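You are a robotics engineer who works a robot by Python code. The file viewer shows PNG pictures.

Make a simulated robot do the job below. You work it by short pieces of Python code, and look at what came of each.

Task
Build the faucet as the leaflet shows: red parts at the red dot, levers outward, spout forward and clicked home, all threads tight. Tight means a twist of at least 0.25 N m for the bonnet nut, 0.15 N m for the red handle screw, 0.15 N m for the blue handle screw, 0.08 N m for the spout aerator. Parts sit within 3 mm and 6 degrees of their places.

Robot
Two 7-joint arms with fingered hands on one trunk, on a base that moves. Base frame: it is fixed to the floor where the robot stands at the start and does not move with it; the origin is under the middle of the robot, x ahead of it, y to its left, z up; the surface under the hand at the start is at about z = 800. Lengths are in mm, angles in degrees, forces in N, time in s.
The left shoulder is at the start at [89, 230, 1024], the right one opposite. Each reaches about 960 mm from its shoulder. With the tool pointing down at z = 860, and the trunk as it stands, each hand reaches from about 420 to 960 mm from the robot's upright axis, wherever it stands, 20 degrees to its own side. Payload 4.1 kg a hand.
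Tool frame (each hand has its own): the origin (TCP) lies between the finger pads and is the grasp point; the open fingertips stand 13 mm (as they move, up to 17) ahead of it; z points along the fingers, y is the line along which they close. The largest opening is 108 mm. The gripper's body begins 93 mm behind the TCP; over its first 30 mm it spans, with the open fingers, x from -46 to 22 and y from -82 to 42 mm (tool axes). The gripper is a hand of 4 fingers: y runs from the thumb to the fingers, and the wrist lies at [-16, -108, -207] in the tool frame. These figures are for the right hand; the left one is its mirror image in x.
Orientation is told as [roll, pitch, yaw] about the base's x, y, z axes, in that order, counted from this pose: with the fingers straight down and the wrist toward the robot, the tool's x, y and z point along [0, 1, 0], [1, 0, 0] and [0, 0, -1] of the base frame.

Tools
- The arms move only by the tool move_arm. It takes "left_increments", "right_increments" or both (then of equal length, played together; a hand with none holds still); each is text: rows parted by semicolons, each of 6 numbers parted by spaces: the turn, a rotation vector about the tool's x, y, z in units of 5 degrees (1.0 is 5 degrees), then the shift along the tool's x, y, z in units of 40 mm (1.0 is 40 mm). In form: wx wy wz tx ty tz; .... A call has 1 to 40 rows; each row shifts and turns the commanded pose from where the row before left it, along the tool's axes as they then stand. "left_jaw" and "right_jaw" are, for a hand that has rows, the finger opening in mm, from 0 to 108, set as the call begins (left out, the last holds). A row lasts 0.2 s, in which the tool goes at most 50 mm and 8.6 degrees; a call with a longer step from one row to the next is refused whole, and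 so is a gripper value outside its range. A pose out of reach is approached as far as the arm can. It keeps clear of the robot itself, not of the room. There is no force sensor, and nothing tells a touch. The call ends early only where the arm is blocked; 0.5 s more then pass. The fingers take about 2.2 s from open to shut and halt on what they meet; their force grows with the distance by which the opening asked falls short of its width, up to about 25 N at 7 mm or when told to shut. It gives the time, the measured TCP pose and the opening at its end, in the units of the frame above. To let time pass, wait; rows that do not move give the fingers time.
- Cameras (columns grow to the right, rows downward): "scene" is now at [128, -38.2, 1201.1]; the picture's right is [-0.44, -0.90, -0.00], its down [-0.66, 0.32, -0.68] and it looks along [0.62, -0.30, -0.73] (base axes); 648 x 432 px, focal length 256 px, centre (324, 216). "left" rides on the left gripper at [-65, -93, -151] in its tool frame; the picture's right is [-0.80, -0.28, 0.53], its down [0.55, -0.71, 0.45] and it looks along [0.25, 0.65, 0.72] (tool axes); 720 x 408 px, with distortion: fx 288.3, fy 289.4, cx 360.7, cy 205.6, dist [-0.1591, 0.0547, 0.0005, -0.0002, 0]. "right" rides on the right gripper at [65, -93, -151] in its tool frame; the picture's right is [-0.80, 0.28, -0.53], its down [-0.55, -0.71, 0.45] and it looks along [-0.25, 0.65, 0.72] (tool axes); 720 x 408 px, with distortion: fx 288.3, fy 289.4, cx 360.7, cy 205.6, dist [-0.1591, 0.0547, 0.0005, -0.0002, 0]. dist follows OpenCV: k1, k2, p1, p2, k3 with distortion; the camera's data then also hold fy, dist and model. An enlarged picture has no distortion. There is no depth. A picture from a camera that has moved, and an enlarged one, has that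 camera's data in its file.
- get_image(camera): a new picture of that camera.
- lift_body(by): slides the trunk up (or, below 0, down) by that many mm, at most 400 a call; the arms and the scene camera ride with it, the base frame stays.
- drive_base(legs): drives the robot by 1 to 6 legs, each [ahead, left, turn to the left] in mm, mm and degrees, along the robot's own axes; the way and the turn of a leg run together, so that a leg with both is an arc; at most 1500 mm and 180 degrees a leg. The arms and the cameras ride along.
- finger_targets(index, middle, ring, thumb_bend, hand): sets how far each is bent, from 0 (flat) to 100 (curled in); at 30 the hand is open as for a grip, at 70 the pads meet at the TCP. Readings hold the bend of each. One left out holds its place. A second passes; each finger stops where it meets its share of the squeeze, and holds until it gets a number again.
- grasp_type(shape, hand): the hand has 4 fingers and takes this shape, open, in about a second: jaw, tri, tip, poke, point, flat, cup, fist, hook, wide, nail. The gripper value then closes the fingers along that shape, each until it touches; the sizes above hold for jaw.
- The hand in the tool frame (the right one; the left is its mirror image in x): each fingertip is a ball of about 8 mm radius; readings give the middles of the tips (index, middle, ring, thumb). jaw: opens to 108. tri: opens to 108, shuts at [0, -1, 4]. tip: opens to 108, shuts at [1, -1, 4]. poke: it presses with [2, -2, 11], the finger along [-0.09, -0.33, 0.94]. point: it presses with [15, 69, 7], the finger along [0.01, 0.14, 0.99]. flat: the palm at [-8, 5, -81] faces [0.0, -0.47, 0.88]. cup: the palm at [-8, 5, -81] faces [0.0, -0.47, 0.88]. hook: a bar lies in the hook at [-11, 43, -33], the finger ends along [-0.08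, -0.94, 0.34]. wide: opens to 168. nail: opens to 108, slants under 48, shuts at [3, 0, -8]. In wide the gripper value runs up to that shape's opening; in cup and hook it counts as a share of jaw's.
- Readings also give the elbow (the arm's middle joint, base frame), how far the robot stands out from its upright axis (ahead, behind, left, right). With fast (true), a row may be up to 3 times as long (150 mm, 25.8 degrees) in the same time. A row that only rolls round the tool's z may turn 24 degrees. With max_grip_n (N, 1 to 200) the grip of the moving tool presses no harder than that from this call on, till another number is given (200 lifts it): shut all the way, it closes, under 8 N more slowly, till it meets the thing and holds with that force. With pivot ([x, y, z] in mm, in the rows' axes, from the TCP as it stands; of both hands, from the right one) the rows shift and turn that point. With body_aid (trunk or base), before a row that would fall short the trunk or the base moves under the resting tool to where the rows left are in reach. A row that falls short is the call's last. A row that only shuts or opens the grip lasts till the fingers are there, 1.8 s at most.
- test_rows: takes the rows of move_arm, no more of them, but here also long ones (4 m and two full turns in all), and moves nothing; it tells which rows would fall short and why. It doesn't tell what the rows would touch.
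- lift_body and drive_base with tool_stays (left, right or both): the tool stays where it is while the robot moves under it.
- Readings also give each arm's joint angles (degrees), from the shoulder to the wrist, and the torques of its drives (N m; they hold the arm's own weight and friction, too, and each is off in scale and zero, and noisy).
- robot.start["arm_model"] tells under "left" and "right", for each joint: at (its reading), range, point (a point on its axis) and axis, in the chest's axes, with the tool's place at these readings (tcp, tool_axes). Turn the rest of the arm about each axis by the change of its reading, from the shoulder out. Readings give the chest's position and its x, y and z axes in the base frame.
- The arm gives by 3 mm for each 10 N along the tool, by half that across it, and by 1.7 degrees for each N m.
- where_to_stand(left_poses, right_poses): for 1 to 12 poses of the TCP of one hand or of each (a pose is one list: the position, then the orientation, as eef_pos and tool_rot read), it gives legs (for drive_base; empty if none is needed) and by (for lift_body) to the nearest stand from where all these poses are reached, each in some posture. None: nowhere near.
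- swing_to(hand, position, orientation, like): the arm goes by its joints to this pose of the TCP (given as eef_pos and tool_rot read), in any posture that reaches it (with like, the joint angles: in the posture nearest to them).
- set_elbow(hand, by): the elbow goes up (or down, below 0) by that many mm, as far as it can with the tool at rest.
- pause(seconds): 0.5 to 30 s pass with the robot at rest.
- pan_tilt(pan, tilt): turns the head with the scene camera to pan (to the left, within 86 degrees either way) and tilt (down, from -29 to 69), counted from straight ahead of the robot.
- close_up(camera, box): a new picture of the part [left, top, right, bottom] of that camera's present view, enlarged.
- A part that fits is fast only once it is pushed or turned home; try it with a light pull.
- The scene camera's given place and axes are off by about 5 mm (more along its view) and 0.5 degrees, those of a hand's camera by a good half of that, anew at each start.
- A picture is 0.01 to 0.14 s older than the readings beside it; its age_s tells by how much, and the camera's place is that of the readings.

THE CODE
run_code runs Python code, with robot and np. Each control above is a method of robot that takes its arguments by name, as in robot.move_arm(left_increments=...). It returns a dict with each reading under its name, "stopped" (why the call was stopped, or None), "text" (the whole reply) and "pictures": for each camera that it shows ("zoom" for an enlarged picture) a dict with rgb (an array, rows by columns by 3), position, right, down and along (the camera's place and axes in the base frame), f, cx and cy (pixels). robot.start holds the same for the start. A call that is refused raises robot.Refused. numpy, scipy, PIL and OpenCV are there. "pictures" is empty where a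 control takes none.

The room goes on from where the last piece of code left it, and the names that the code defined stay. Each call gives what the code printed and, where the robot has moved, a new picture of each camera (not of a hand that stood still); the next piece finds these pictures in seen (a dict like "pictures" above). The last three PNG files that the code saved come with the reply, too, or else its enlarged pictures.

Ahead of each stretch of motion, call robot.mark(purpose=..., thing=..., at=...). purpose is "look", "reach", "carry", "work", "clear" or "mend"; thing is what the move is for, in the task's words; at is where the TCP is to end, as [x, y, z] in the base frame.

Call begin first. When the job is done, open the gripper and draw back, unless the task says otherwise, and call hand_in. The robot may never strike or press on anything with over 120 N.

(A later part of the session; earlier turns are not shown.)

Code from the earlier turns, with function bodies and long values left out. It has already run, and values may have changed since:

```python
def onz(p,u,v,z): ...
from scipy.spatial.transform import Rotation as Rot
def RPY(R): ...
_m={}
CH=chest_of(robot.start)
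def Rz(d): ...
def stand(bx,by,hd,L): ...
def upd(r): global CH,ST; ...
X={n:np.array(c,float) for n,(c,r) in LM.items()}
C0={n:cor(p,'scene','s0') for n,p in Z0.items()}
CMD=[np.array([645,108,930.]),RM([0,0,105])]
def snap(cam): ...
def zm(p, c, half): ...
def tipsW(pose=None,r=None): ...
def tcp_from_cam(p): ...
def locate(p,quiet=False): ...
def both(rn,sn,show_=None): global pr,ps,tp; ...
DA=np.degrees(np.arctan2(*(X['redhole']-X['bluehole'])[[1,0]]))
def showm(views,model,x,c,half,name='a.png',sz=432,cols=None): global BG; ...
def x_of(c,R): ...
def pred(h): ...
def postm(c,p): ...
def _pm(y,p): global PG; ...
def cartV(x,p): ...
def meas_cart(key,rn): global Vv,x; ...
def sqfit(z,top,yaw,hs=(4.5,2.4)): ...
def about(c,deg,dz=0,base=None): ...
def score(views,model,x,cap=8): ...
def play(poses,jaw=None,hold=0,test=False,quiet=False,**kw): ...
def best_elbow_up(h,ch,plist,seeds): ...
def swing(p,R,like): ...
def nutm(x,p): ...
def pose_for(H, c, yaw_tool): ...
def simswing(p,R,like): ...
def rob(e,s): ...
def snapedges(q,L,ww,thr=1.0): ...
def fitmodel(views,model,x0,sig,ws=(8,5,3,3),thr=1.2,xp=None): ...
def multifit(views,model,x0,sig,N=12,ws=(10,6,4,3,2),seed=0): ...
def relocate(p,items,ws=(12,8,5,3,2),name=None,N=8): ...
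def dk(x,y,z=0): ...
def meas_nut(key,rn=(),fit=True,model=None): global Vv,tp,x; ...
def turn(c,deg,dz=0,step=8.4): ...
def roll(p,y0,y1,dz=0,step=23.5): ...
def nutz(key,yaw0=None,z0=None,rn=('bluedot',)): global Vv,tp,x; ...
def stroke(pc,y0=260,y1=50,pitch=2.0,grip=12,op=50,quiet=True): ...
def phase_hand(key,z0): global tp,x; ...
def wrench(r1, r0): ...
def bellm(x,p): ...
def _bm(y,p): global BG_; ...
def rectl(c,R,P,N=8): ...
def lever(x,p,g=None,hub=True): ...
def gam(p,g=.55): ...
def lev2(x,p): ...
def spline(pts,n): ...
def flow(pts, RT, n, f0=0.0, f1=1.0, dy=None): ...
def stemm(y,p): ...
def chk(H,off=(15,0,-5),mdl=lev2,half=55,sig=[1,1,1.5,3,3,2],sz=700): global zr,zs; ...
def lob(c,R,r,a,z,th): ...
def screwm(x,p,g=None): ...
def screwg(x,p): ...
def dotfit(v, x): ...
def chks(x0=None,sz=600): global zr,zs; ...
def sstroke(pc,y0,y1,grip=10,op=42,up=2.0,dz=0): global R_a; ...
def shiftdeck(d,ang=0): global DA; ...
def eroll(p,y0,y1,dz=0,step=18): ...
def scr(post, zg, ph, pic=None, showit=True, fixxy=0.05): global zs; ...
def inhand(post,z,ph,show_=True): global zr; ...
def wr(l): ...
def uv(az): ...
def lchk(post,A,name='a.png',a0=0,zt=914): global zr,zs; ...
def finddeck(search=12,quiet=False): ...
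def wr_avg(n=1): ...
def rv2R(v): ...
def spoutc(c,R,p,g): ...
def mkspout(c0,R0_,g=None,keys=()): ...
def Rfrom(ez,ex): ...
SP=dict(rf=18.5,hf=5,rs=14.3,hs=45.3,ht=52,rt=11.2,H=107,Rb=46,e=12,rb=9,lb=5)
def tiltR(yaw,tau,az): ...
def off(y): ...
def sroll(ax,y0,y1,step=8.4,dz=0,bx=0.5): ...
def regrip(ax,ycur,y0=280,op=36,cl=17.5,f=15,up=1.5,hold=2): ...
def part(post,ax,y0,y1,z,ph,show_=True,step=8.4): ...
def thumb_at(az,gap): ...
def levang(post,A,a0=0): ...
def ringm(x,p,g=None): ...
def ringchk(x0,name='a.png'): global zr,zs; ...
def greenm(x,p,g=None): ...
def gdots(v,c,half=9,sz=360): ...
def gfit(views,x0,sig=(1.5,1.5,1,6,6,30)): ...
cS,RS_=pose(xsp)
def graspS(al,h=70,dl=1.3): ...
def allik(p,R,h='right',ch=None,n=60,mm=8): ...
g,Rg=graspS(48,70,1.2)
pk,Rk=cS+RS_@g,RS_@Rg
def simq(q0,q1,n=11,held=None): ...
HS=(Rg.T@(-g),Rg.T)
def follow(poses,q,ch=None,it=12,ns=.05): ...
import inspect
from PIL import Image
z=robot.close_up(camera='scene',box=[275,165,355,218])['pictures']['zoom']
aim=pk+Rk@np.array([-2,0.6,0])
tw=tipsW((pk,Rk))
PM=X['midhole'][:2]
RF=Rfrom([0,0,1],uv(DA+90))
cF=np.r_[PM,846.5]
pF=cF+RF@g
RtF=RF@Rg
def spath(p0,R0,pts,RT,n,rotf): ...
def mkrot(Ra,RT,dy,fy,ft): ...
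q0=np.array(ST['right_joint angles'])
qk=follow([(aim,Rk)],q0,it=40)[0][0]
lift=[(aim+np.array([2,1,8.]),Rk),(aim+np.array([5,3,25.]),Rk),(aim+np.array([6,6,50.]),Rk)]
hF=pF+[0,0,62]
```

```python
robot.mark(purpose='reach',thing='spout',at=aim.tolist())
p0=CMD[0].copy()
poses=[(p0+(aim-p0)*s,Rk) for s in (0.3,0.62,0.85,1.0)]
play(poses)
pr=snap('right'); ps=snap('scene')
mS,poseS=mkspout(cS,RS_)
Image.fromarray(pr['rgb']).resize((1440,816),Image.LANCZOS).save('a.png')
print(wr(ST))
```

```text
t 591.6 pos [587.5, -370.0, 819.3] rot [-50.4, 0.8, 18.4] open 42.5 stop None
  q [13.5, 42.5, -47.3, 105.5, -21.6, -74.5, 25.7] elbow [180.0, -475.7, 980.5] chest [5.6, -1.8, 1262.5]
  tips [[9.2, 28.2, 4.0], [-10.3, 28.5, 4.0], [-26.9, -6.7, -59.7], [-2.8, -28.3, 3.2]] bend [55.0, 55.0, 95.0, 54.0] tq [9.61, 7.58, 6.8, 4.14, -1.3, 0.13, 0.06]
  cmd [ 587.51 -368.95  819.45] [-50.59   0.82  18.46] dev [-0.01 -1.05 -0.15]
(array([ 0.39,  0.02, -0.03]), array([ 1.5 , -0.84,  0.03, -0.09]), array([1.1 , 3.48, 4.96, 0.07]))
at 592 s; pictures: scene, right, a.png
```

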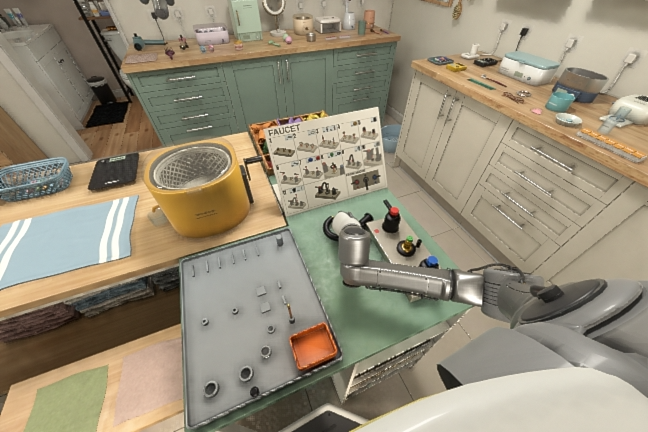

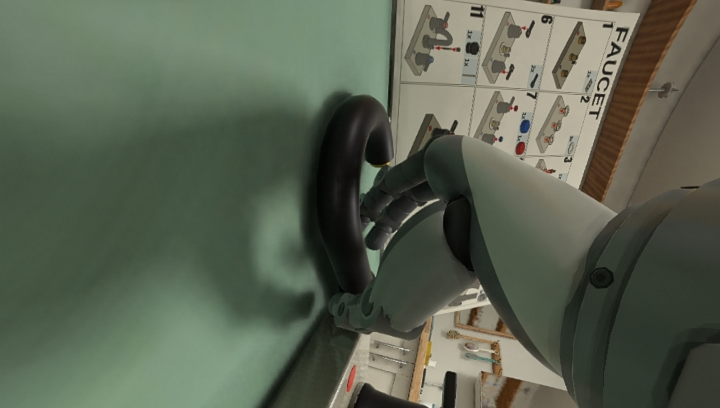

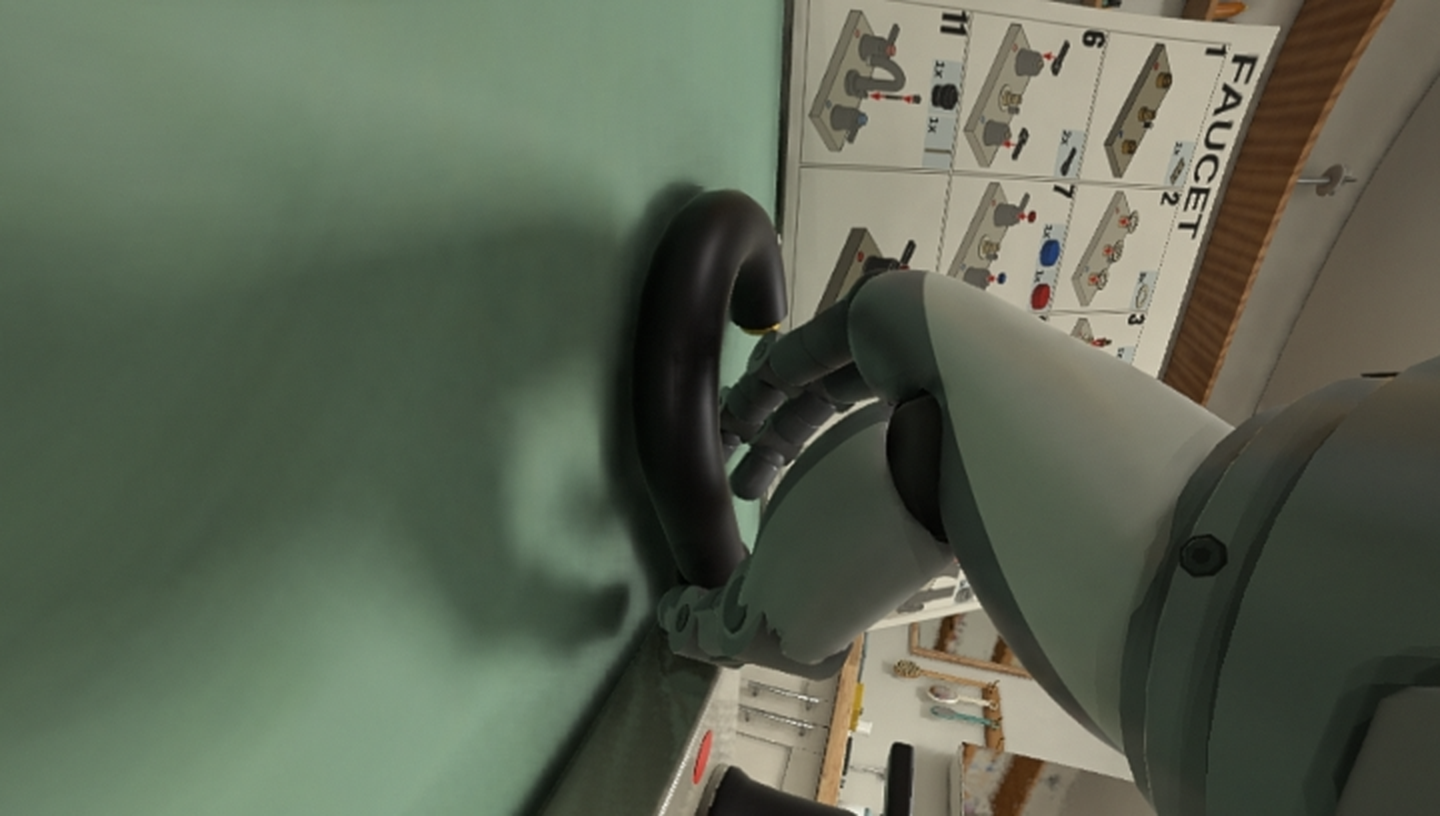

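```python
locate(pr) if False else None
tp=tcp_from_cam(pr); print(tp[0],RPY(tp[1]))
v=zm(pr,cS+RS_@[30,0,100],75)
xs=multifit([v],mS,np.zeros(6),[2,2,1.5,1,1,1.5],N=6)
c,R=poseS(xs); print('riser pt in tool',tp[1].T@(c+R@[0,0,70]-tp[0]),'planned',HS[0]+HS[1]@[0,0,70])
showm([v],mS,xs,cS+RS_@[30,0,100],75,sz=600)
```

```text
[ 586.65 -369.02  819.31] [-50.27   0.78  18.42]
  score 5.01 [-0.92 -0.38  0.81  0.82  0.69  1.11]
  score 5.00 [-0.91 -0.38  0.74  0.84  0.67  1.07]
riser pt in tool [ 1.05 -2.16  3.64] planned [0.89 0.   4.8 ]
at 592 s; pictures: a.png
```

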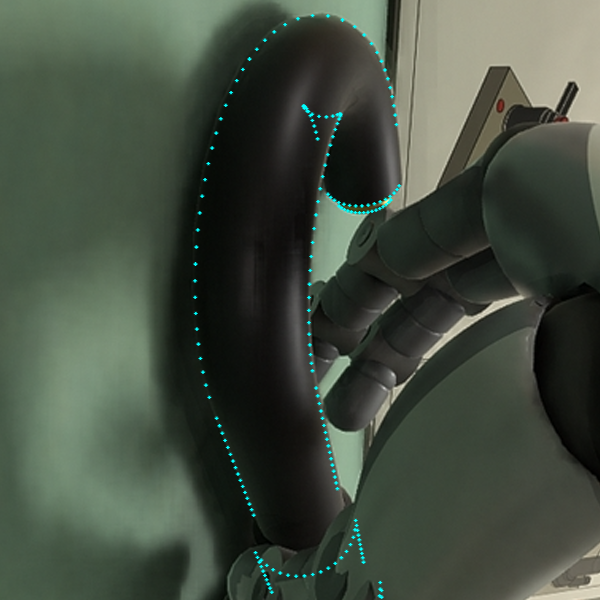

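```python
play([],hold=1,jaw=17.5,max_grip_n=18)
pr=snap('right'); tp=tcp_from_cam(pr)
v=zm(pr,cS+RS_@[30,0,100],75)
xs=multifit([v],mS,xs,[2,2,1.5,1.5,1.5,1.5],N=6)
c,R=poseS(xs); print('riser pt in tool',tp[1].T@(c+R@[0,0,70]-tp[0]))
H1=(tp[1].T@(c-tp[0]),tp[1].T@R); print('tips in spout',(np.array(ST['right_fingertips'])-H1[0])@H1[1])
showm([v],mS,xs,cS+RS_@[30,0,100],75,sz=600)
```

```text
t 593.1 pos [587.0, -370.0, 819.3] rot [-50.4, 0.8, 18.7] open 20.5 stop None
  q [13.5, 42.6, -47.3, 105.5, -21.5, -74.4, 25.6] elbow [178.0, -476.9, 982.7] chest [5.4, -1.8, 1262.5]
  tips [[8.3, 16.5, 3.0], [-10.1, 15.1, 2.6], [-27.3, -7.5, -66.1], [0.3, -17.3, 2.0]] bend [65.0, 65.0, 99.0, 62.0] tq [10.87, 6.76, 6.75, 4.04, -1.32, 0.2, 0.06]
  cmd [ 587.51 -368.95  819.45] [-50.59   0.82  18.46] dev [-0.51 -1.05 -0.15]
  score 5.14 [-1.85  1.27  3.29  0.13  0.66  1.76]
  score 5.12 [-2.09  1.34  3.39  0.14  0.74  1.83]
riser pt in tool [ 0.41 -3.27  1.77]
tips in spout [[ 19.94   6.54  73.78]
 [ 18.09  -7.4   61.83]
 [ -3.8  -65.95 102.07]
 [-14.03   0.18  70.16]]
at 593 s; pictures: scene, right, a.png
```

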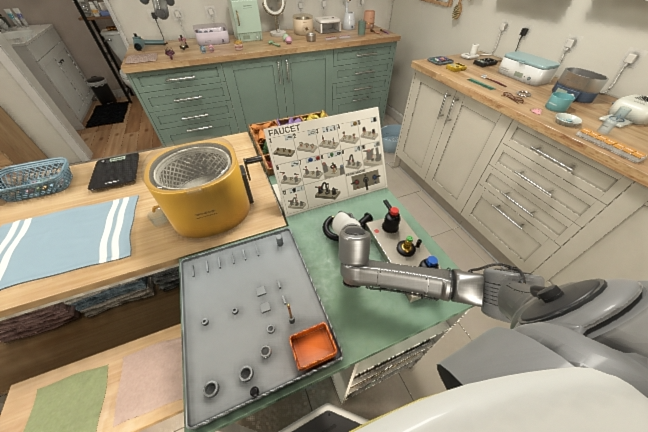

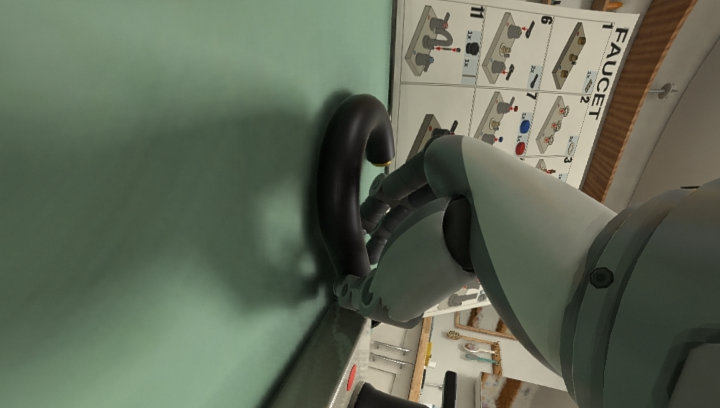

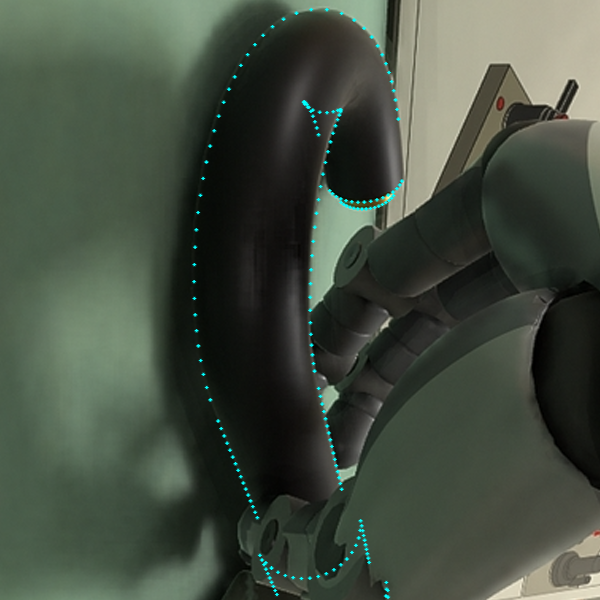

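```python
robot.mark(purpose='carry',thing='spout',at=pF.tolist())
rbefore=dict(ST)
lift=[(aim+np.array([1.5,1,6.]),Rk),(aim+np.array([4,3,22.]),Rk),(aim+np.array([6,6,50.]),Rk)]
play(lift,jaw=14,max_grip_n=22)
pr=snap('right'); ps=snap('scene'); tp=tcp_from_cam(pr)
c0,R0_=tp[0]+tp[1]@H1[0],tp[1]@H1[1]
mS,poseS=mkspout(c0,R0_)
cc=c0+R0_@[30,0,85]
v=zm(pr,cc,85); vs=zm(ps,cc,100)
xs=multifit([v,vs],mS,np.zeros(6),[2,2,2,2,2,2],N=8)
c,R=poseS(xs); print('riser pt in tool',tp[1].T@(c+R@[0,0,70]-tp[0]))
H1=(tp[1].T@(c-tp[0]),tp[1].T@R); print('tips in spout',(np.array(ST['right_fingertips'])-H1[0])@H1[1]); print('rot vs plan',np.degrees(Rot.from_matrix(HS[1].T@H1[1]).as_rotvec()))
showm([v,vs],mS,xs,cc,95,sz=600)
```

```text
t 594.2 pos [592.7, -362.3, 868.3] rot [-50.4, 1.0, 18.6] open 16.5 stop None
  q [16.2, 43.9, -45.9, 112.0, -17.2, -80.8, 21.5] elbow [196.7, -481.7, 992.1] chest [6.0, -1.8, 1262.8]
  tips [[9.8, 15.4, 4.2], [-8.9, 16.7, 3.8], [-26.9, -4.2, -70.3], [0.3, -17.3, 2.0]] bend [63.0, 64.0, 100.0, 63.0] tq [11.81, 7.51, 8.17, 4.36, -2.06, 0.18, 0.06]
  cmd [ 593.51 -362.95  869.45] [-50.59   0.82  18.46] dev [-0.81  0.65 -1.15]
  score 5.55 [ 1.2   1.02  3.58 -6.36  0.81 -1.44]
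  score 4.54 [-1.6   3.66  3.71  2.7   3.94 -4.49]
riser pt in tool [ 2.97 -0.29  3.9 ]
tips in spout [[ 15.98   3.9   74.74]
 [ 16.44  -9.04  61.19]
 [ -8.1  -74.6   97.95]
 [-17.17  -2.2   69.42]]
rot vs plan [-5.65 -0.2   3.37]
at 594 s; pictures: scene, right, a.png
```

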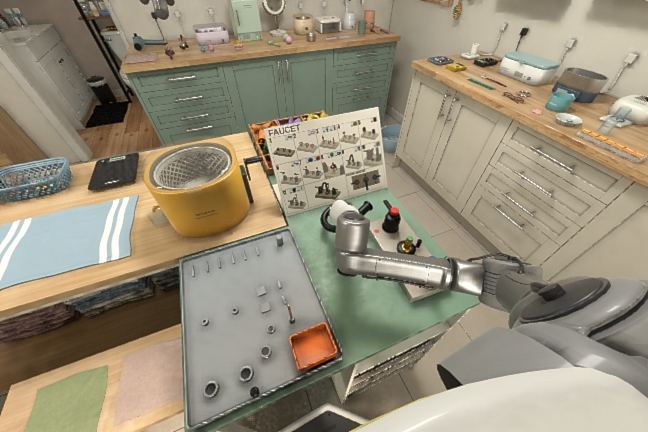

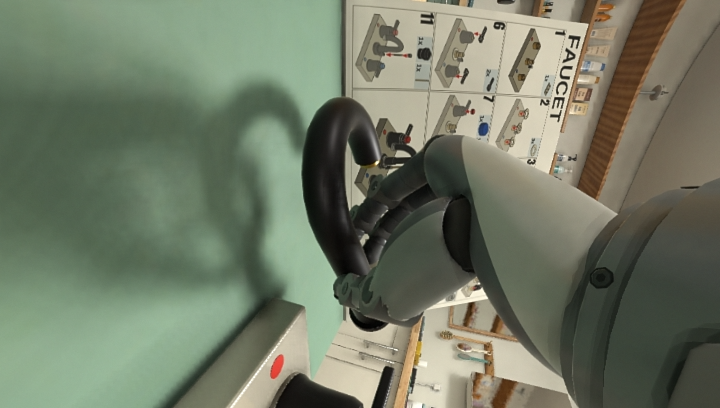

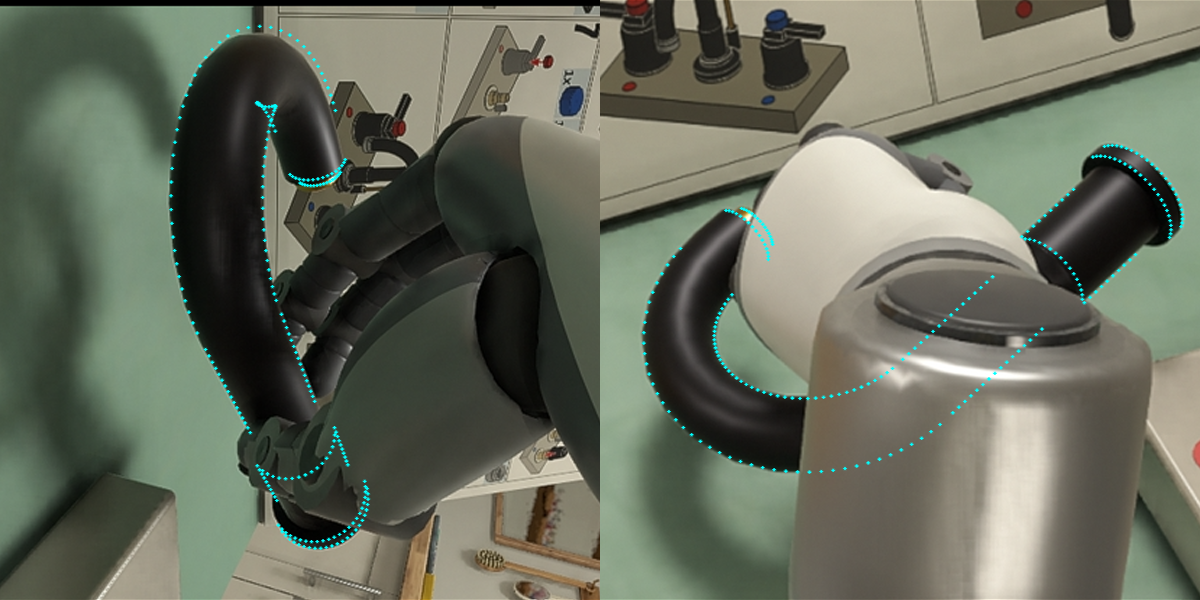

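```python
def toolfor(H,c,R):
    Rt=R@H[1].T; return np.array(c,float)-Rt@H[0],Rt
hF,RtH=toolfor(H1,np.r_[PM+np.array([0,4]),905],RF); print(hF,RPY(RtH))
qn=np.array(ST['right_joint angles'])
def chk(ps_):
    A=[tuple(CMD)]+ps_
    print('max step',max(np.linalg.norm(b[0]-a[0]) for a,b in zip(A,A[1:])).round(1),'max rot',np.degrees(max(Rot.from_matrix(a[1].T@b[1]).magnitude() for a,b in zip(A,A[1:]))).round(2))
for dy,fy,ft in [(63,(0,.85),(0.05,1))]:
    ps_=spath(CMD[0],Rk,[np.array([572,-368,955.]),np.array([500,-402,990.]),hF],RtH,17,mkrot(Rk,RtH,dy,fy,ft))
    out=follow(ps_,qn,it=20); chk(ps_)
    for (p,R),(q,ok,m,e) in list(zip(ps_,out)):
        c=p+R@H1[0]
        print(p.round(0),q.round(0),ok,round(m),'elb',e.round(0),'flange',c.round(0),'tip',(c+R@H1[1]@[89,0,89]).round(0))
    play(ps_,test=True)
```

```text
[ 441.58 -449.21  975.43] [47.64  0.37 80.1 ]
max step 22.2 max rot 7.41
[ 593. -363.  878.] [ 15.  46. -45. 114. -15. -77.  20.] True 30 elb [ 192. -496. 1001.] flange [ 621. -428.  882.] tip [ 668. -312.  864.]
[ 592. -363.  890.] [ 15.  50. -42. 118.  -5. -72.  18.] True 26 elb [ 185. -516. 1020.] flange [ 625. -426.  886.] tip [ 662. -306.  878.]
[ 590. -364.  904.] [ 15.  55. -39. 122.   5. -68.  16.] True 22 elb [ 182. -537. 1045.] flange [ 627. -423.  893.] tip [ 655. -301.  894.]
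[ 587. -364.  919.] [ 15.  61. -36. 124.  18. -63.  14.] True 20 elb [ 179. -559. 1076.] flange [ 627. -420.  901.] tip [ 647. -296.  912.]
[ 582. -365.  935.] [ 16.  66. -34. 125.  31. -58.  11.] True 19 elb [ 178. -578. 1112.] flange [ 624. -416.  909.] tip [ 636. -292.  930.]
[ 576. -367.  948.] [ 18.  72. -33. 125.  46. -53.   6.] True 19 elb [ 177. -592. 1149.] flange [ 620. -412.  916.] tip [ 624. -290.  946.]
[ 568. -369.  960.] [ 21.  77. -33. 124.  62. -49.  -2.] True 20 elb [ 178. -602. 1184.] flange [ 612. -408.  921.] tip [ 610. -289.  960.]
[ 555. -375.  971.] [ 23.  81. -32. 122.  79. -48. -12.] True 22 elb [ 177. -608. 1215.] flange [ 598. -408.  926.] tip [ 591. -291.  973.]
[ 537. -383.  980.] [ 24.  84. -31. 119.  96. -50. -24.] True 25 elb [ 175. -610. 1235.] flange [ 578. -410.  930.] tip [ 567. -297.  985.]
[ 518. -392.  987.] [ 25.  85. -29. 115. 109. -57. -33.] True 29 elb [ 174. -611. 1241.] flange [ 557. -413.  932.] tip [ 542. -305.  994.]
[ 501. -401.  990.] [ 25.  84. -27. 110. 117. -66. -40.] True 34 elb [ 179. -609. 1235.] flange [ 536. -417.  930.] tip [ 520. -313.  999.]
[ 487. -410.  990.] [ 27.  81. -27. 104. 121. -75. -44.] True 40 elb [ 189. -606. 1225.] flange [ 517. -421.  926.] tip [ 500. -321. 1001.]
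[ 474. -420.  988.] [ 29.  79. -28.  99. 125. -84. -46.] True 31 elb [ 202. -600. 1215.] flange [ 498. -427.  922.] tip [ 482. -330. 1001.]
[ 463. -429.  985.] [ 32.  77. -31.  93. 127. -92. -48.] True 23 elb [ 218. -594. 1207.] flange [ 480. -433.  917.] tip [ 466. -339. 1000.]
[ 454. -437.  982.] [ 35.  75. -35.  88. 129. -98. -49.] True 17 elb [ 231. -588. 1203.] flange [ 464. -439.  912.] tip [ 455. -348.  998.]
[ 447. -444.  978.] [  37.   74.  -38.   84.  131. -102.  -48.] True 13 elb [ 242. -582. 1200.] flange [ 449. -445.  908.] tip [ 450. -355.  996.]
[ 442. -449.  975.] [  40.   72.  -42.   78.  134. -106.  -47.] True 9 elb [ 255. -575. 1197.] flange [ 437. -449.  905.] tip [ 447. -360.  994.]
every row is in reach
right fingertips at the last pose, as now bent (base frame): [[435.0, -432.0, 980.0], [447.0, -434.0, 966.0], [511.0, -465.0, 1004.0], [437.0, -466.0, 974.0]]
at 594 s; pictures: scene
```

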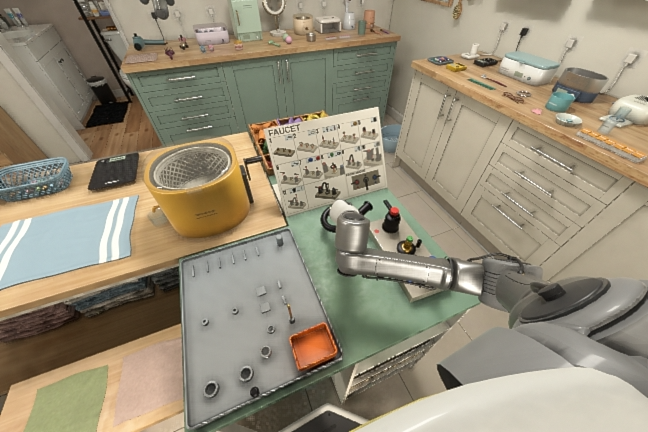

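```python
play(ps_)
LMv=['bluedot','guidehole','reddot']
both(LMv,LMv)
Image.fromarray(pr['rgb']).resize((1440,816),Image.LANCZOS).save('b.png')
c0,R0_=tp[0]+tp[1]@H1[0],tp[1]@H1[1]
mS,poseS=mkspout(c0,R0_)
cc=c0+R0_@[30,0,65]
v=zm(pr,cc,105); vs=zm(ps,cc,110)
xs=multifit([v,vs],mS,np.zeros(6),[3,3,3,3,3,3],N=10)
c,R=poseS(xs); print('flange',c,'x',x_of(c,R))
H2=(tp[1].T@(c-tp[0]),tp[1].T@R); print('tips in spout',(np.array(ST['right_fingertips'])-H2[0])@H2[1]); print('rot vs plan',np.degrees(Rot.from_matrix(HS[1].T@H2[1]).as_rotvec()))
showm([v,vs],mS,xs,cc,110,sz=700)
```

```text
t 598.1 pos [441.5, -450.3, 975.6] rot [47.5, 0.3, 80.1] open 13.8 stop None
  q [36.0, 70.9, -35.5, 79.8, 131.6, -108.0, -44.3] elbow [246.5, -576.3, 1184.6] chest [7.3, -2.1, 1262.0]
  tips [[8.9, 13.3, 3.9], [-10.7, 14.7, 4.4], [-27.4, -6.8, -60.3], [-0.3, -16.5, 2.9]] bend [65.0, 65.0, 95.0, 65.0] tq [14.47, 16.24, 8.83, -0.15, 0.5, -0.19, -0.02]
  cmd [ 441.58 -449.21  975.43] [47.64  0.37 80.1 ] dev [-0.08 -1.09  0.17]
   r446 corr [ 1.23 -0.52  0.63  0.02  0.02 -0.  ] used ['bluedot', 'guidehole'] bad []
   s447 corr [ 0.01 -0.01 -0.03  0.01  0.01  0.02] used ['bluedot', 'guidehole', 'reddot'] bad []
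tcp by cam [ 443.22 -449.96  975.75] [47.51  0.28 80.01] vs cmd [ 1.65 -0.75  0.32]
  score 3.00 [-4.57 -0.87 -0.35 -0.65  3.14  2.54]
  score 2.94 [ 5.32 -0.98  1.35 -0.29  4.33  4.78]
flange [ 433.98 -450.19  904.95] x [ 433.98 -450.19  904.95    2.99    0.65   85.91]
tips in spout [[ 13.93   2.1   74.87]
 [ 14.15 -11.58  60.75]
 [-13.63 -66.39  94.69]
 [-16.36  -2.07  68.66]]
rot vs plan [-2.63  1.01  5.86]
at 598 s; pictures: scene, right, b.png, a.png
```

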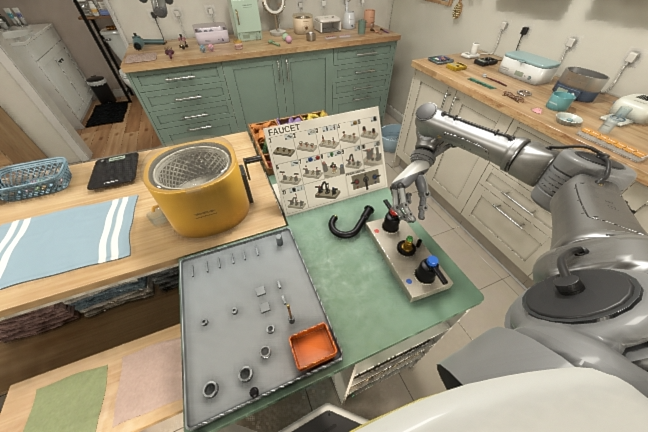

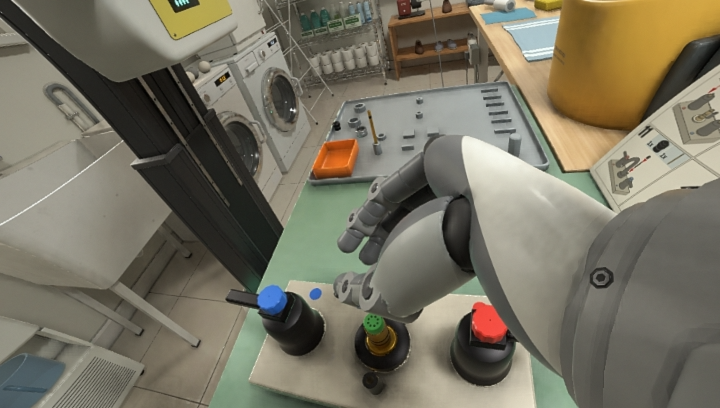

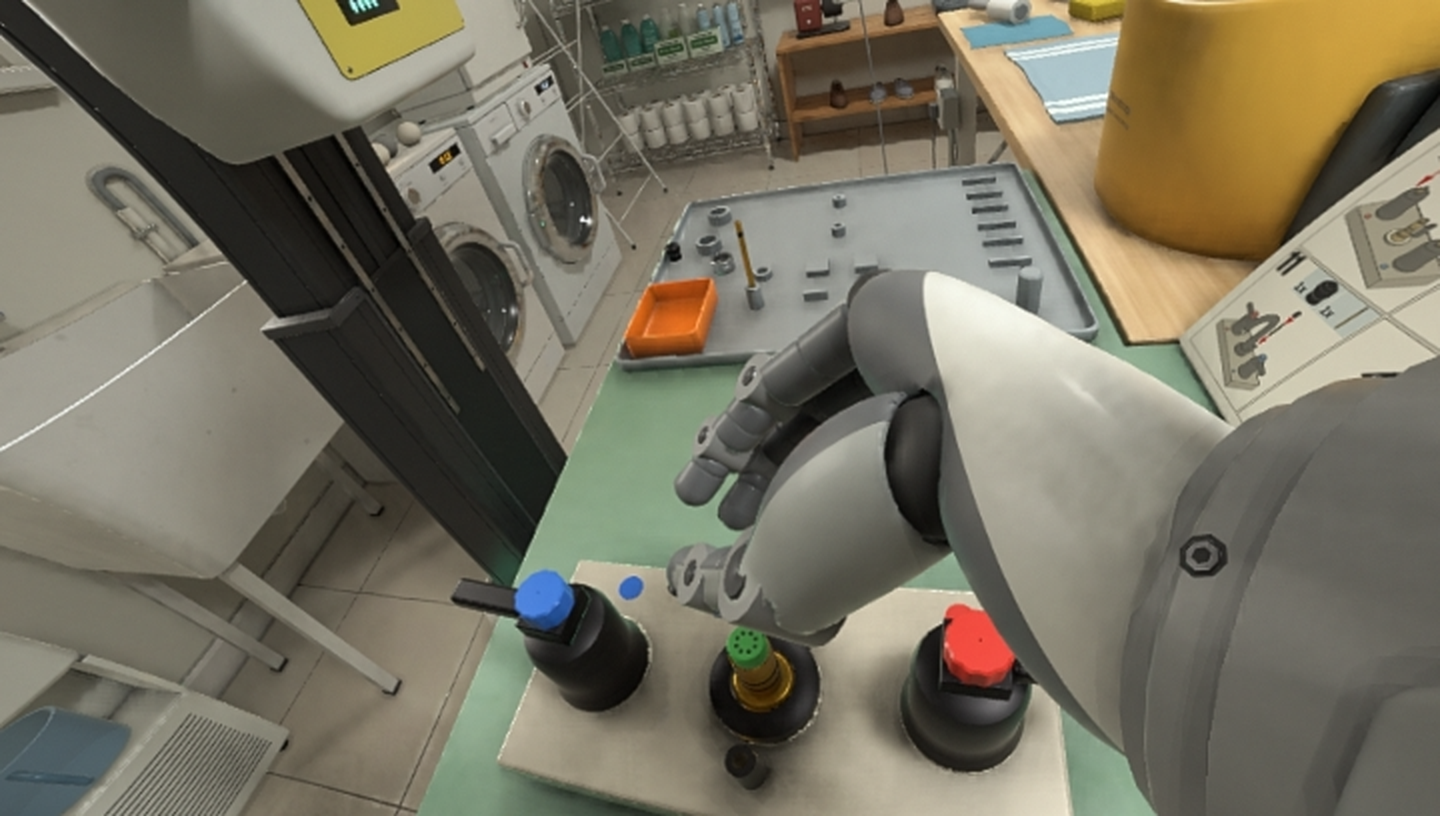

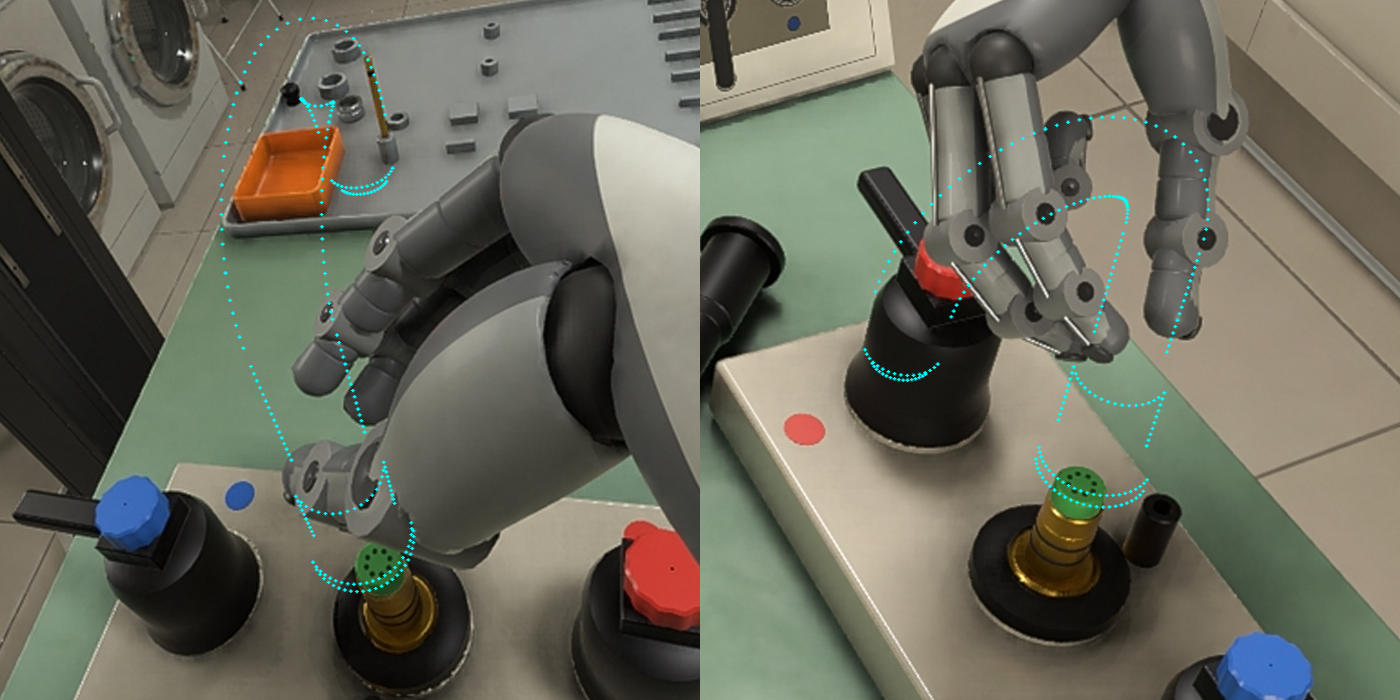

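```python
mS,poseS=mkspout(cS,RS_)
cc=cS+RS_@[35,0,85]
vs=zm(ps,cc,110)
xs=multifit([vs],mS,np.zeros(6),[12,12,.3,.3,.3,10],N=30)
c,R=poseS(xs); print(c,R)
showm([vs],mS,xs,cc,110,sz=800)
print(ST['trunk travel left (down, up)'],ST['stands out'],ST['robot x, y, heading'])
print(finddeck())
```

```text
score 5.90 [ 27.33 -16.12   0.09  -1.08  -0.26  14.45]
  score 4.79 [  4.52 -12.33  -0.11   0.47  -0.5    3.69]
[ 636.98 -453.38  817.43] [[ 0.84  0.02 -0.54]
 [ 0.54 -0.06  0.84]
 [-0.02 -1.   -0.06]]
[-770.0, 170.0] [756.0, 289.0, 331.0, 651.0] [1.1, 0.8, -0.1]
deck moved [0.07 0.1 ] turn 0.10 n 3 res 0.04
(array([0.07, 0.1 ]), np.float64(0.09968503424991565))
at 598 s; pictures: a.png
```

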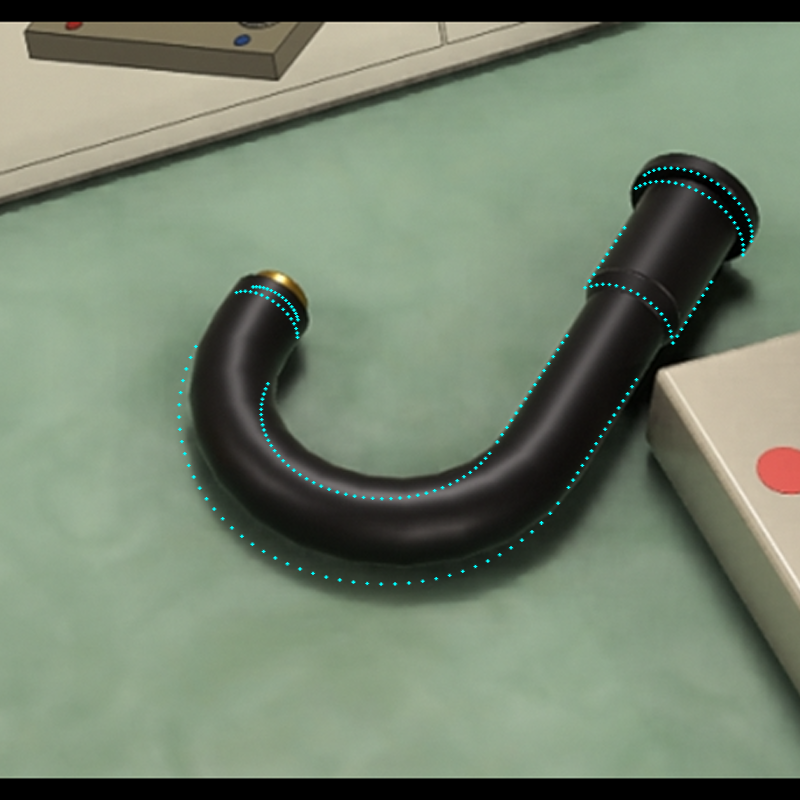

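```python
c1=c-R[:,2]*7; R1=Rz(14.45)@RS_
mS,poseS=mkspout(np.r_[c1[:2],cS[2]],R1)
xs=multifit([vs],mS,np.zeros(6),[5,5,.3,.3,.3,3],N=30)
c,R=poseS(xs); print(c,R,np.degrees(np.arctan2(R[1,0],R[0,0])))
showm([vs],mS,xs,cc,110,sz=800)
cS2,RS2=c,R
print({k:X[k] for k in X if 'dot' in k or 'hole' in k or 'corner' in k})
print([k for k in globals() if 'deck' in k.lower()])
```

```text
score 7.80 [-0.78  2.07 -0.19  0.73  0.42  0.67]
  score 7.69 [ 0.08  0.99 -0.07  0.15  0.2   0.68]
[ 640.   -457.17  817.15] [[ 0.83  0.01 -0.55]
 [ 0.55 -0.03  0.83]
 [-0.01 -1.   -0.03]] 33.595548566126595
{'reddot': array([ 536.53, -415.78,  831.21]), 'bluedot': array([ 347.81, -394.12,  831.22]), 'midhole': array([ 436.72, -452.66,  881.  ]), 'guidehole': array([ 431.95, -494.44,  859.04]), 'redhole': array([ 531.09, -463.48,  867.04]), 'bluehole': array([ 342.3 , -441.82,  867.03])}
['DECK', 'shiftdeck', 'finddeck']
at 598 s; pictures: a.png
```

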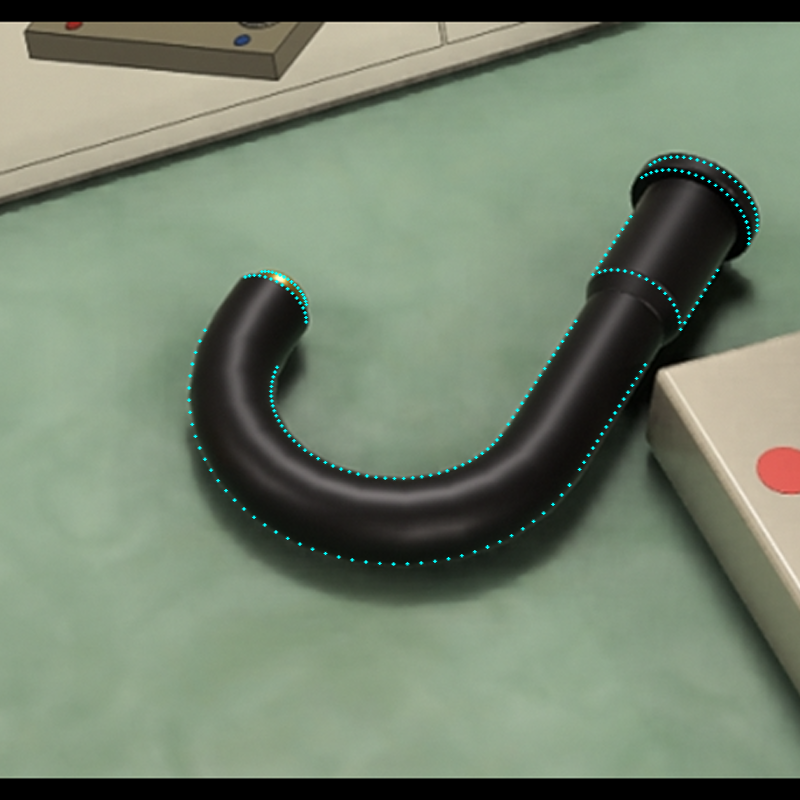

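```python
print('deck corner',onz(BG[0],660,371,831.2), onz(BG[0],800,610,831.2))
def tube(s):
    # centre point, tangent and inward normal (spout frame) at arc length s
    H,Rb=SP['H'],SP['Rb']
    if s<=H: return np.array([0,0,s]),np.array([0,0,1.]),np.array([1.,0,0])
    t=(s-H)/Rb; return np.array([Rb*(1-np.cos(t)),0,H+Rb*np.sin(t)]),np.array([np.sin(t),0,np.cos(t)]),np.array([np.cos(t),0,-np.sin(t)])
def graspT(s,tilt,sgn,zt=0.0):
    P,T,N=tube(s); a=np.radians(tilt); z=np.array([0,1.,0])*np.cos(a)-T*np.sin(a); y=sgn*N; R=np.stack([np.cross(y,z),y,z],1)
    return P-R@[0,0,zt],R
for L in (270,420):
  ch=stand(0,0,0,L)
  for s in (95,115,135,155):
    for sgn in (1,-1):
      for tilt in (0,20):
        g_,R_=graspT(s,tilt,sgn); row=[]
        for az in (83.5,65,45,20):
            RFa=Rfrom([0,0,1],uv(az))
            a=allik(cF+RFa@g_+[0,0,25],RFa@R_,ch=ch,n=30,mm=0)
            row.append('%3d'%a[0][1] if a else '  -')
        a=allik(cS2+RS2@g_,RS2@R_,ch=ch,n=30,mm=0)
        print(L,s,sgn,tilt,'place',row,'pick','%3d'%a[0][1] if a else '-')
```

```text
deck corner [ 580.89 -404.99  831.2 ] [ 496.98 -393.33  831.2 ]
270 95 1 0 place ['  -', '  -', '  3', ' 29'] pick  40
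270 95 1 20 place ['  -', '  4', ' 20', ' 44'] pick  36
270 95 -1 0 place [' 16', '  -', '  -', '  -'] pick  23
270 95 -1 20 place [' 19', ' 17', '  2', '  -'] pick  24
270 115 1 0 place ['  -', '  -', ' 10', ' 34'] pick  38
270 115 1 20 place ['  2', '  9', ' 24', ' 43'] pick  33
270 115 -1 0 place [' 12', '  -', '  -', '  -'] pick  22
270 115 -1 20 place [' 17', '  2', '  -', '  -'] pick  21
270 135 1 0 place ['  2', '  6', ' 15', ' 25'] pick  34
270 135 1 20 place [' 10', ' 15', ' 19', ' 25'] pick  32
270 135 -1 0 place ['  -', '  -', '  -', '  -'] pick  23
270 135 -1 20 place [' 12', '  -', '  -', '  -'] pick  18
270 155 1 0 place ['  8', '  8', ' 14', ' 26'] pick  31
270 155 1 20 place [' 15', ' 12', ' 14', ' 25'] pick  32
270 155 -1 0 place ['  -', '  -', '  -', '  -'] pick  28
270 155 -1 20 place ['  2', '  -', '  -', '  -'] pick  20
420 95 1 0 place ['  -', '  -', '  -', '  6'] pick  61
420 95 1 20 place ['  -', '  -', '  4', ' 36'] pick  61
420 95 -1 0 place ['  -', '  -', '  -', '  -'] pick  18
420 95 -1 20 place [' 21', '  8', '  -', '  -'] pick  29
420 115 1 0 place ['  -', '  -', '  -', ' 23'] pick  57
420 115 1 20 place ['  -', '  2', ' 17', ' 43'] pick  58
420 115 -1 0 place ['  -', '  -', '  -', '  -'] pick  19
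420 115 -1 20 place [' 19', '  2', '  -', '  -'] pick  22
420 135 1 0 place ['  -', '  -', ' 11', ' 23'] pick  56
420 135 1 20 place [' 12', ' 15', ' 26', ' 31'] pick  52
420 135 -1 0 place ['  -', '  -', '  -', '  -'] pick  22
420 135 -1 20 place ['  3', '  -', '  -', '  -'] pick -
420 155 1 0 place ['  8', '  9', ' 14', ' 26'] pick  49
420 155 1 20 place [' 17', ' 16', ' 18', ' 23'] pick  34
420 155 -1 0 place ['  -', '  -', '  -', '  -'] pick  25
420 155 -1 20 place ['  -', '  -', '  -', '  -'] pick -
at 598 s; pictures: none, as the robot has not moved
```

```python
print('now',ST['right_joint angles'])
for L in (120,200,270):
  ch=stand(0,0,0,L)
  for s,sgn,tilt in [(95,-1,12),(100,1,15),(135,1,12),(155,1,12)]:
    g_,R_=graspT(s,tilt,sgn)
    print('L',L,s,sgn,tilt,'pick rpy',RPY(RS2@R_).round(0),'place rpy',RPY(RF@R_).round(0))
    for q,m,e in allik(cS2+RS2@g_,RS2@R_,ch=ch,n=60,mm=3): print('    pick ',q.round(0),round(m),e.round(0))
    for q,m,e in allik(cF+RF@g_+[0,0,25],RF@R_,ch=ch,n=60,mm=3): print('    place',q.round(0),round(m),e.round(0))
```

```text
now [36.0, 70.9, -35.5, 79.8, 131.6, -108.0, -44.3]
L 120 95 -1 12 pick rpy [  14.   -1. -146.] place rpy [-78.   0. -97.]
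    pick  [  89.   54. -112.   75.  -82.   97.    4.] 18 [ 417. -433. 1182.]
    pick  [  89.   56. -107.   99.  100.  -98. -153.] 17 [ 409. -443. 1185.]
    pick  [100. -18. 121.  96.  53.  68. -77.] 5 [ 418.  -29. 1118.]
    place [ 103.    1.  130.   82.   -2.   87. -155.] 17 [ 461. -134. 1182.]
    place [  62.   -8.   74.   74. -135. -105.    1.] 10 [ 410. -152.  931.]
    place [ 56.  -7.  49.  91.  45. 109. 153.] 6 [ 398. -165.  907.]
L 120 100 1 15 pick rpy [-17.   1.  34.] place rpy [75.  0. 83.]
    pick  [  16.   38.   12.  108. -135.   87.  149.] 23 [ 203. -473.  838.]
    pick  [ 14.  43.  -7. 123.  39. -84.  -7.] 21 [ 191. -492.  850.]
    pick  [ 61.  87. -91. 124.  31. -36.  46.] 20 [ 230. -592. 1156.]
    pick  [ 32.  80. -51. 125.  41. -49.  28.] 19 [ 202. -599. 1068.]
    pick  [  92.   83. -116.  107. -118.   23. -155.] 17 [ 274. -557. 1231.]
    pick  [  93.  -13.  113.  109.  -42.  -88. -122.] 10 [ 438.  -71. 1090.]
    pick  [ 95. -13. 133. 124. 145.  88.  36.] 10 [ 435.  -64. 1093.]
    pick  [  30.   -2.   29.  119.    7. -110.  -55.] 5 [ 289. -219.  795.]
    pick  [  61.  -19.   71.  113.  -23. -105.  -94.] 4 [381. -87. 924.]
L 120 135 1 12 pick rpy [-14.  -0.  -5.] place rpy [78. 38. 83.]
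    pick  [  82.   76.  -96.  115. -133.   63. -106.] 29 [ 317. -539. 1193.]
    pick  [ 33.  65. -49. 128.  27. -87.  65.] 16 [ 250. -560.  991.]
    pick  [  71.   77. -100.  130.   29.  -69.   90.] 14 [ 294. -559. 1153.]
    pick  [  23.   -1.    8.  119.  -16. -102.  -10.] 13 [ 249. -224.  772.]
L 120 155 1 12 pick rpy [-13.  -1. -30.] place rpy [78. 64. 83.]
    pick  [  90.   64. -104.  109. -125.   78.  -81.] 35 [ 376. -481. 1207.]
    pick  [ 65.  67. -86. 126.  39. -94. 106.] 18 [ 338. -527. 1100.]
    pick  [  27.   -8.    7.  110.  -39. -101.    9.] 14 [ 265. -173.  786.]
    place [105.  12. 121.  84.  32. 109.  87.] 6 [ 466. -197. 1218.]
L 200 95 -1 12 pick rpy [  14.   -1. -146.] place rpy [-78.   0. -97.]
    pick  [  80.   49. -109.   69.  -86.   93.    4.] 22 [ 426. -423. 1202.]
    pick  [  80.   51. -105.   93.   94.  -94. -153.] 19 [ 419. -435. 1205.]
    pick  [ 90. -19. 120.  91.  59.  66. -74.] 4 [ 417.  -41. 1143.]
    pick  [ 56. -20.  64.  68. -88. -99. 120.] 3 [363. -88. 980.]
    place [  94.   -0.  128.   78.    5.   86. -153.] 19 [ 465. -141. 1199.]
    place [  58.   -9.   77.   68. -131. -106.   11.] 9 [ 394. -154.  986.]
    place [ 51.  -8.  52.  87.  51. 111. 163.] 4 [ 378. -165.  961.]
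L 200 100 1 15 pick rpy [-17.   1.  34.] place rpy [75.  0. 83.]
    pick  [  60.   81. -102.  115.   12.  -30.   62.] 29 [ 258. -581. 1205.]
    pick  [  76.   78. -105.  104. -134.   24. -144.] 28 [ 296. -557. 1251.]
    pick  [  9.  28.  -2. 117.  29. -82. -21.] 27 [ 168. -413.  865.]
    pick  [ 31.  76. -60. 118.  29. -42.  33.] 26 [ 210. -590. 1114.]
    pick  [  10.   35.    9.  103. -138.   76.  145.] 26 [ 169. -459.  895.]
    pick  [ 85. -15. 134. 117. 155.  85.  36.] 8 [ 425.  -71. 1110.]
    pick  [  81.  -16.  111.  106.  -32.  -86. -120.] 7 [ 423.  -75. 1099.]
L 200 135 1 12 pick rpy [-14.  -0.  -5.] place rpy [78. 38. 83.]
    pick  [ 13.   6.  -1. 114. -11. -91.   2.] 24 [ 189. -274.  830.]
    pick  [ 27.  60. -52. 121.  17. -81.  64.] 23 [ 233. -544. 1022.]
    pick  [ 52.  71. -87. 122.  19. -70.  87.] 22 [ 287. -559. 1142.]
    pick  [  72.   70.  -95.  111. -143.   62. -101.] 21 [ 335. -531. 1217.]
L 200 155 1 12 pick rpy [-13.  -1. -30.] place rpy [78. 64. 83.]
    pick  [  82.   58. -105.  104. -132.   75.  -76.] 32 [ 396. -467. 1234.]
    pick  [ 59.  62. -90. 119.  31. -90. 109.] 25 [ 341. -516. 1132.]
    pick  [ 17.  -2.  -2. 105. -32. -95.  22.] 20 [ 216. -217.  838.]
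    pick  [  27.   44.  -45.  114.   10. -105.   75.] 10 [ 263. -472.  953.]
    pick  [  16.    7.    9.  116.  159.  100. -169.] 3 [ 212. -284.  839.]
    place [ 97.   9. 122.  83.  40. 106.  88.] 9 [ 474. -199. 1240.]
    place [  89.   69. -124.   67.  -43.  108.  160.] 7 [ 348. -512. 1280.]
    place [  85.   72.  -99.   84.  137. -109.    6.] 6 [ 337. -522. 1274.]
L 270 95 -1 12 pick rpy [  14.   -1. -146.] place rpy [-78.   0. -97.]
    pick  [  73.   44. -106.   61.  -90.   90.    3.] 25 [ 428. -408. 1216.]
    pick  [  73.   46. -105.   86.   89.  -91. -154.] 18 [ 423. -420. 1221.]
    pick  [ 49. -17.  58.  61. -81. -97. 128.] 6 [ 349. -111. 1021.]
    pick  [ 82. -18. 118.  84.  63.  65. -69.] 5 [ 414.  -60. 1166.]
    place [  86.   -1.  126.   72.   12.   88. -151.] 21 [ 461. -153. 1211.]
    place [  55.   -9.   81.   60. -128. -107.   21.] 8 [ 386. -162. 1042.]
L 270 100 1 15 pick rpy [-17.   1.  34.] place rpy [75.  0. 83.]
    pick  [ 51.  74. -97. 106.   3. -27.  67.] 38 [ 266. -573. 1219.]
    pick  [  8.  14.   6. 108.  22. -78. -37.] 36 [ 159. -331.  902.]
    pick  [ 22.  66. -54. 110.  24. -41.  27.] 34 [ 197. -571. 1114.]
    pick  [   7.   32.    6.   96. -139.   67.  140.] 25 [ 149. -443.  948.]
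    pick  [  62.   73.  -95.   98. -142.   24. -142.] 22 [ 301. -556. 1256.]
    pick  [  71.  -18.  106.  100.  -23.  -82. -118.] 5 [ 400.  -81. 1110.]
L 270 135 1 12 pick rpy [-14.  -0.  -5.] place rpy [78. 38. 83.]
    pick  [  7.  14. -11. 108.  -8. -80.  15.] 35 [ 153. -327.  899.]
    pick  [ 16.  47. -42. 111.   7. -77.  53.] 33 [ 193. -498. 1007.]
    pick  [ 42.  65. -83. 113.  12. -67.  86.] 31 [ 279. -547. 1151.]
    pick  [  66.   64.  -96.  105. -150.   60.  -97.] 14 [ 348. -518. 1241.]
    place [  71.   66. -114.   54.  -35.  109.  136.] 6 [ 346. -521. 1261.]
    place [  66.   68.  -86.   70.  140. -110.  -18.] 5 [ 336. -530. 1259.]
L 270 155 1 12 pick rpy [-13.  -1. -30.] place rpy [78. 64. 83.]
    pick  [ 51.  56. -88. 111.  24. -87. 108.] 28 [ 333. -504. 1147.]
    pick  [  76.   53. -107.   98. -137.   72.  -72.] 27 [ 407. -451. 1255.]
    pick  [ 12.   4.  -9.  99. -28. -88.  34.] 27 [ 186. -255.  898.]
    place [  80.   65. -120.   63.  -44.  103.  158.] 12 [ 361. -507. 1303.]
    place [ 89.   8. 122.  81.  47. 104.  90.] 11 [ 474. -206. 1256.]
    place [  76.   68.  -96.   81.  132. -105.    4.] 10 [ 349. -518. 1299.]
at 598 s; pictures: none, as the robot has not moved
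```

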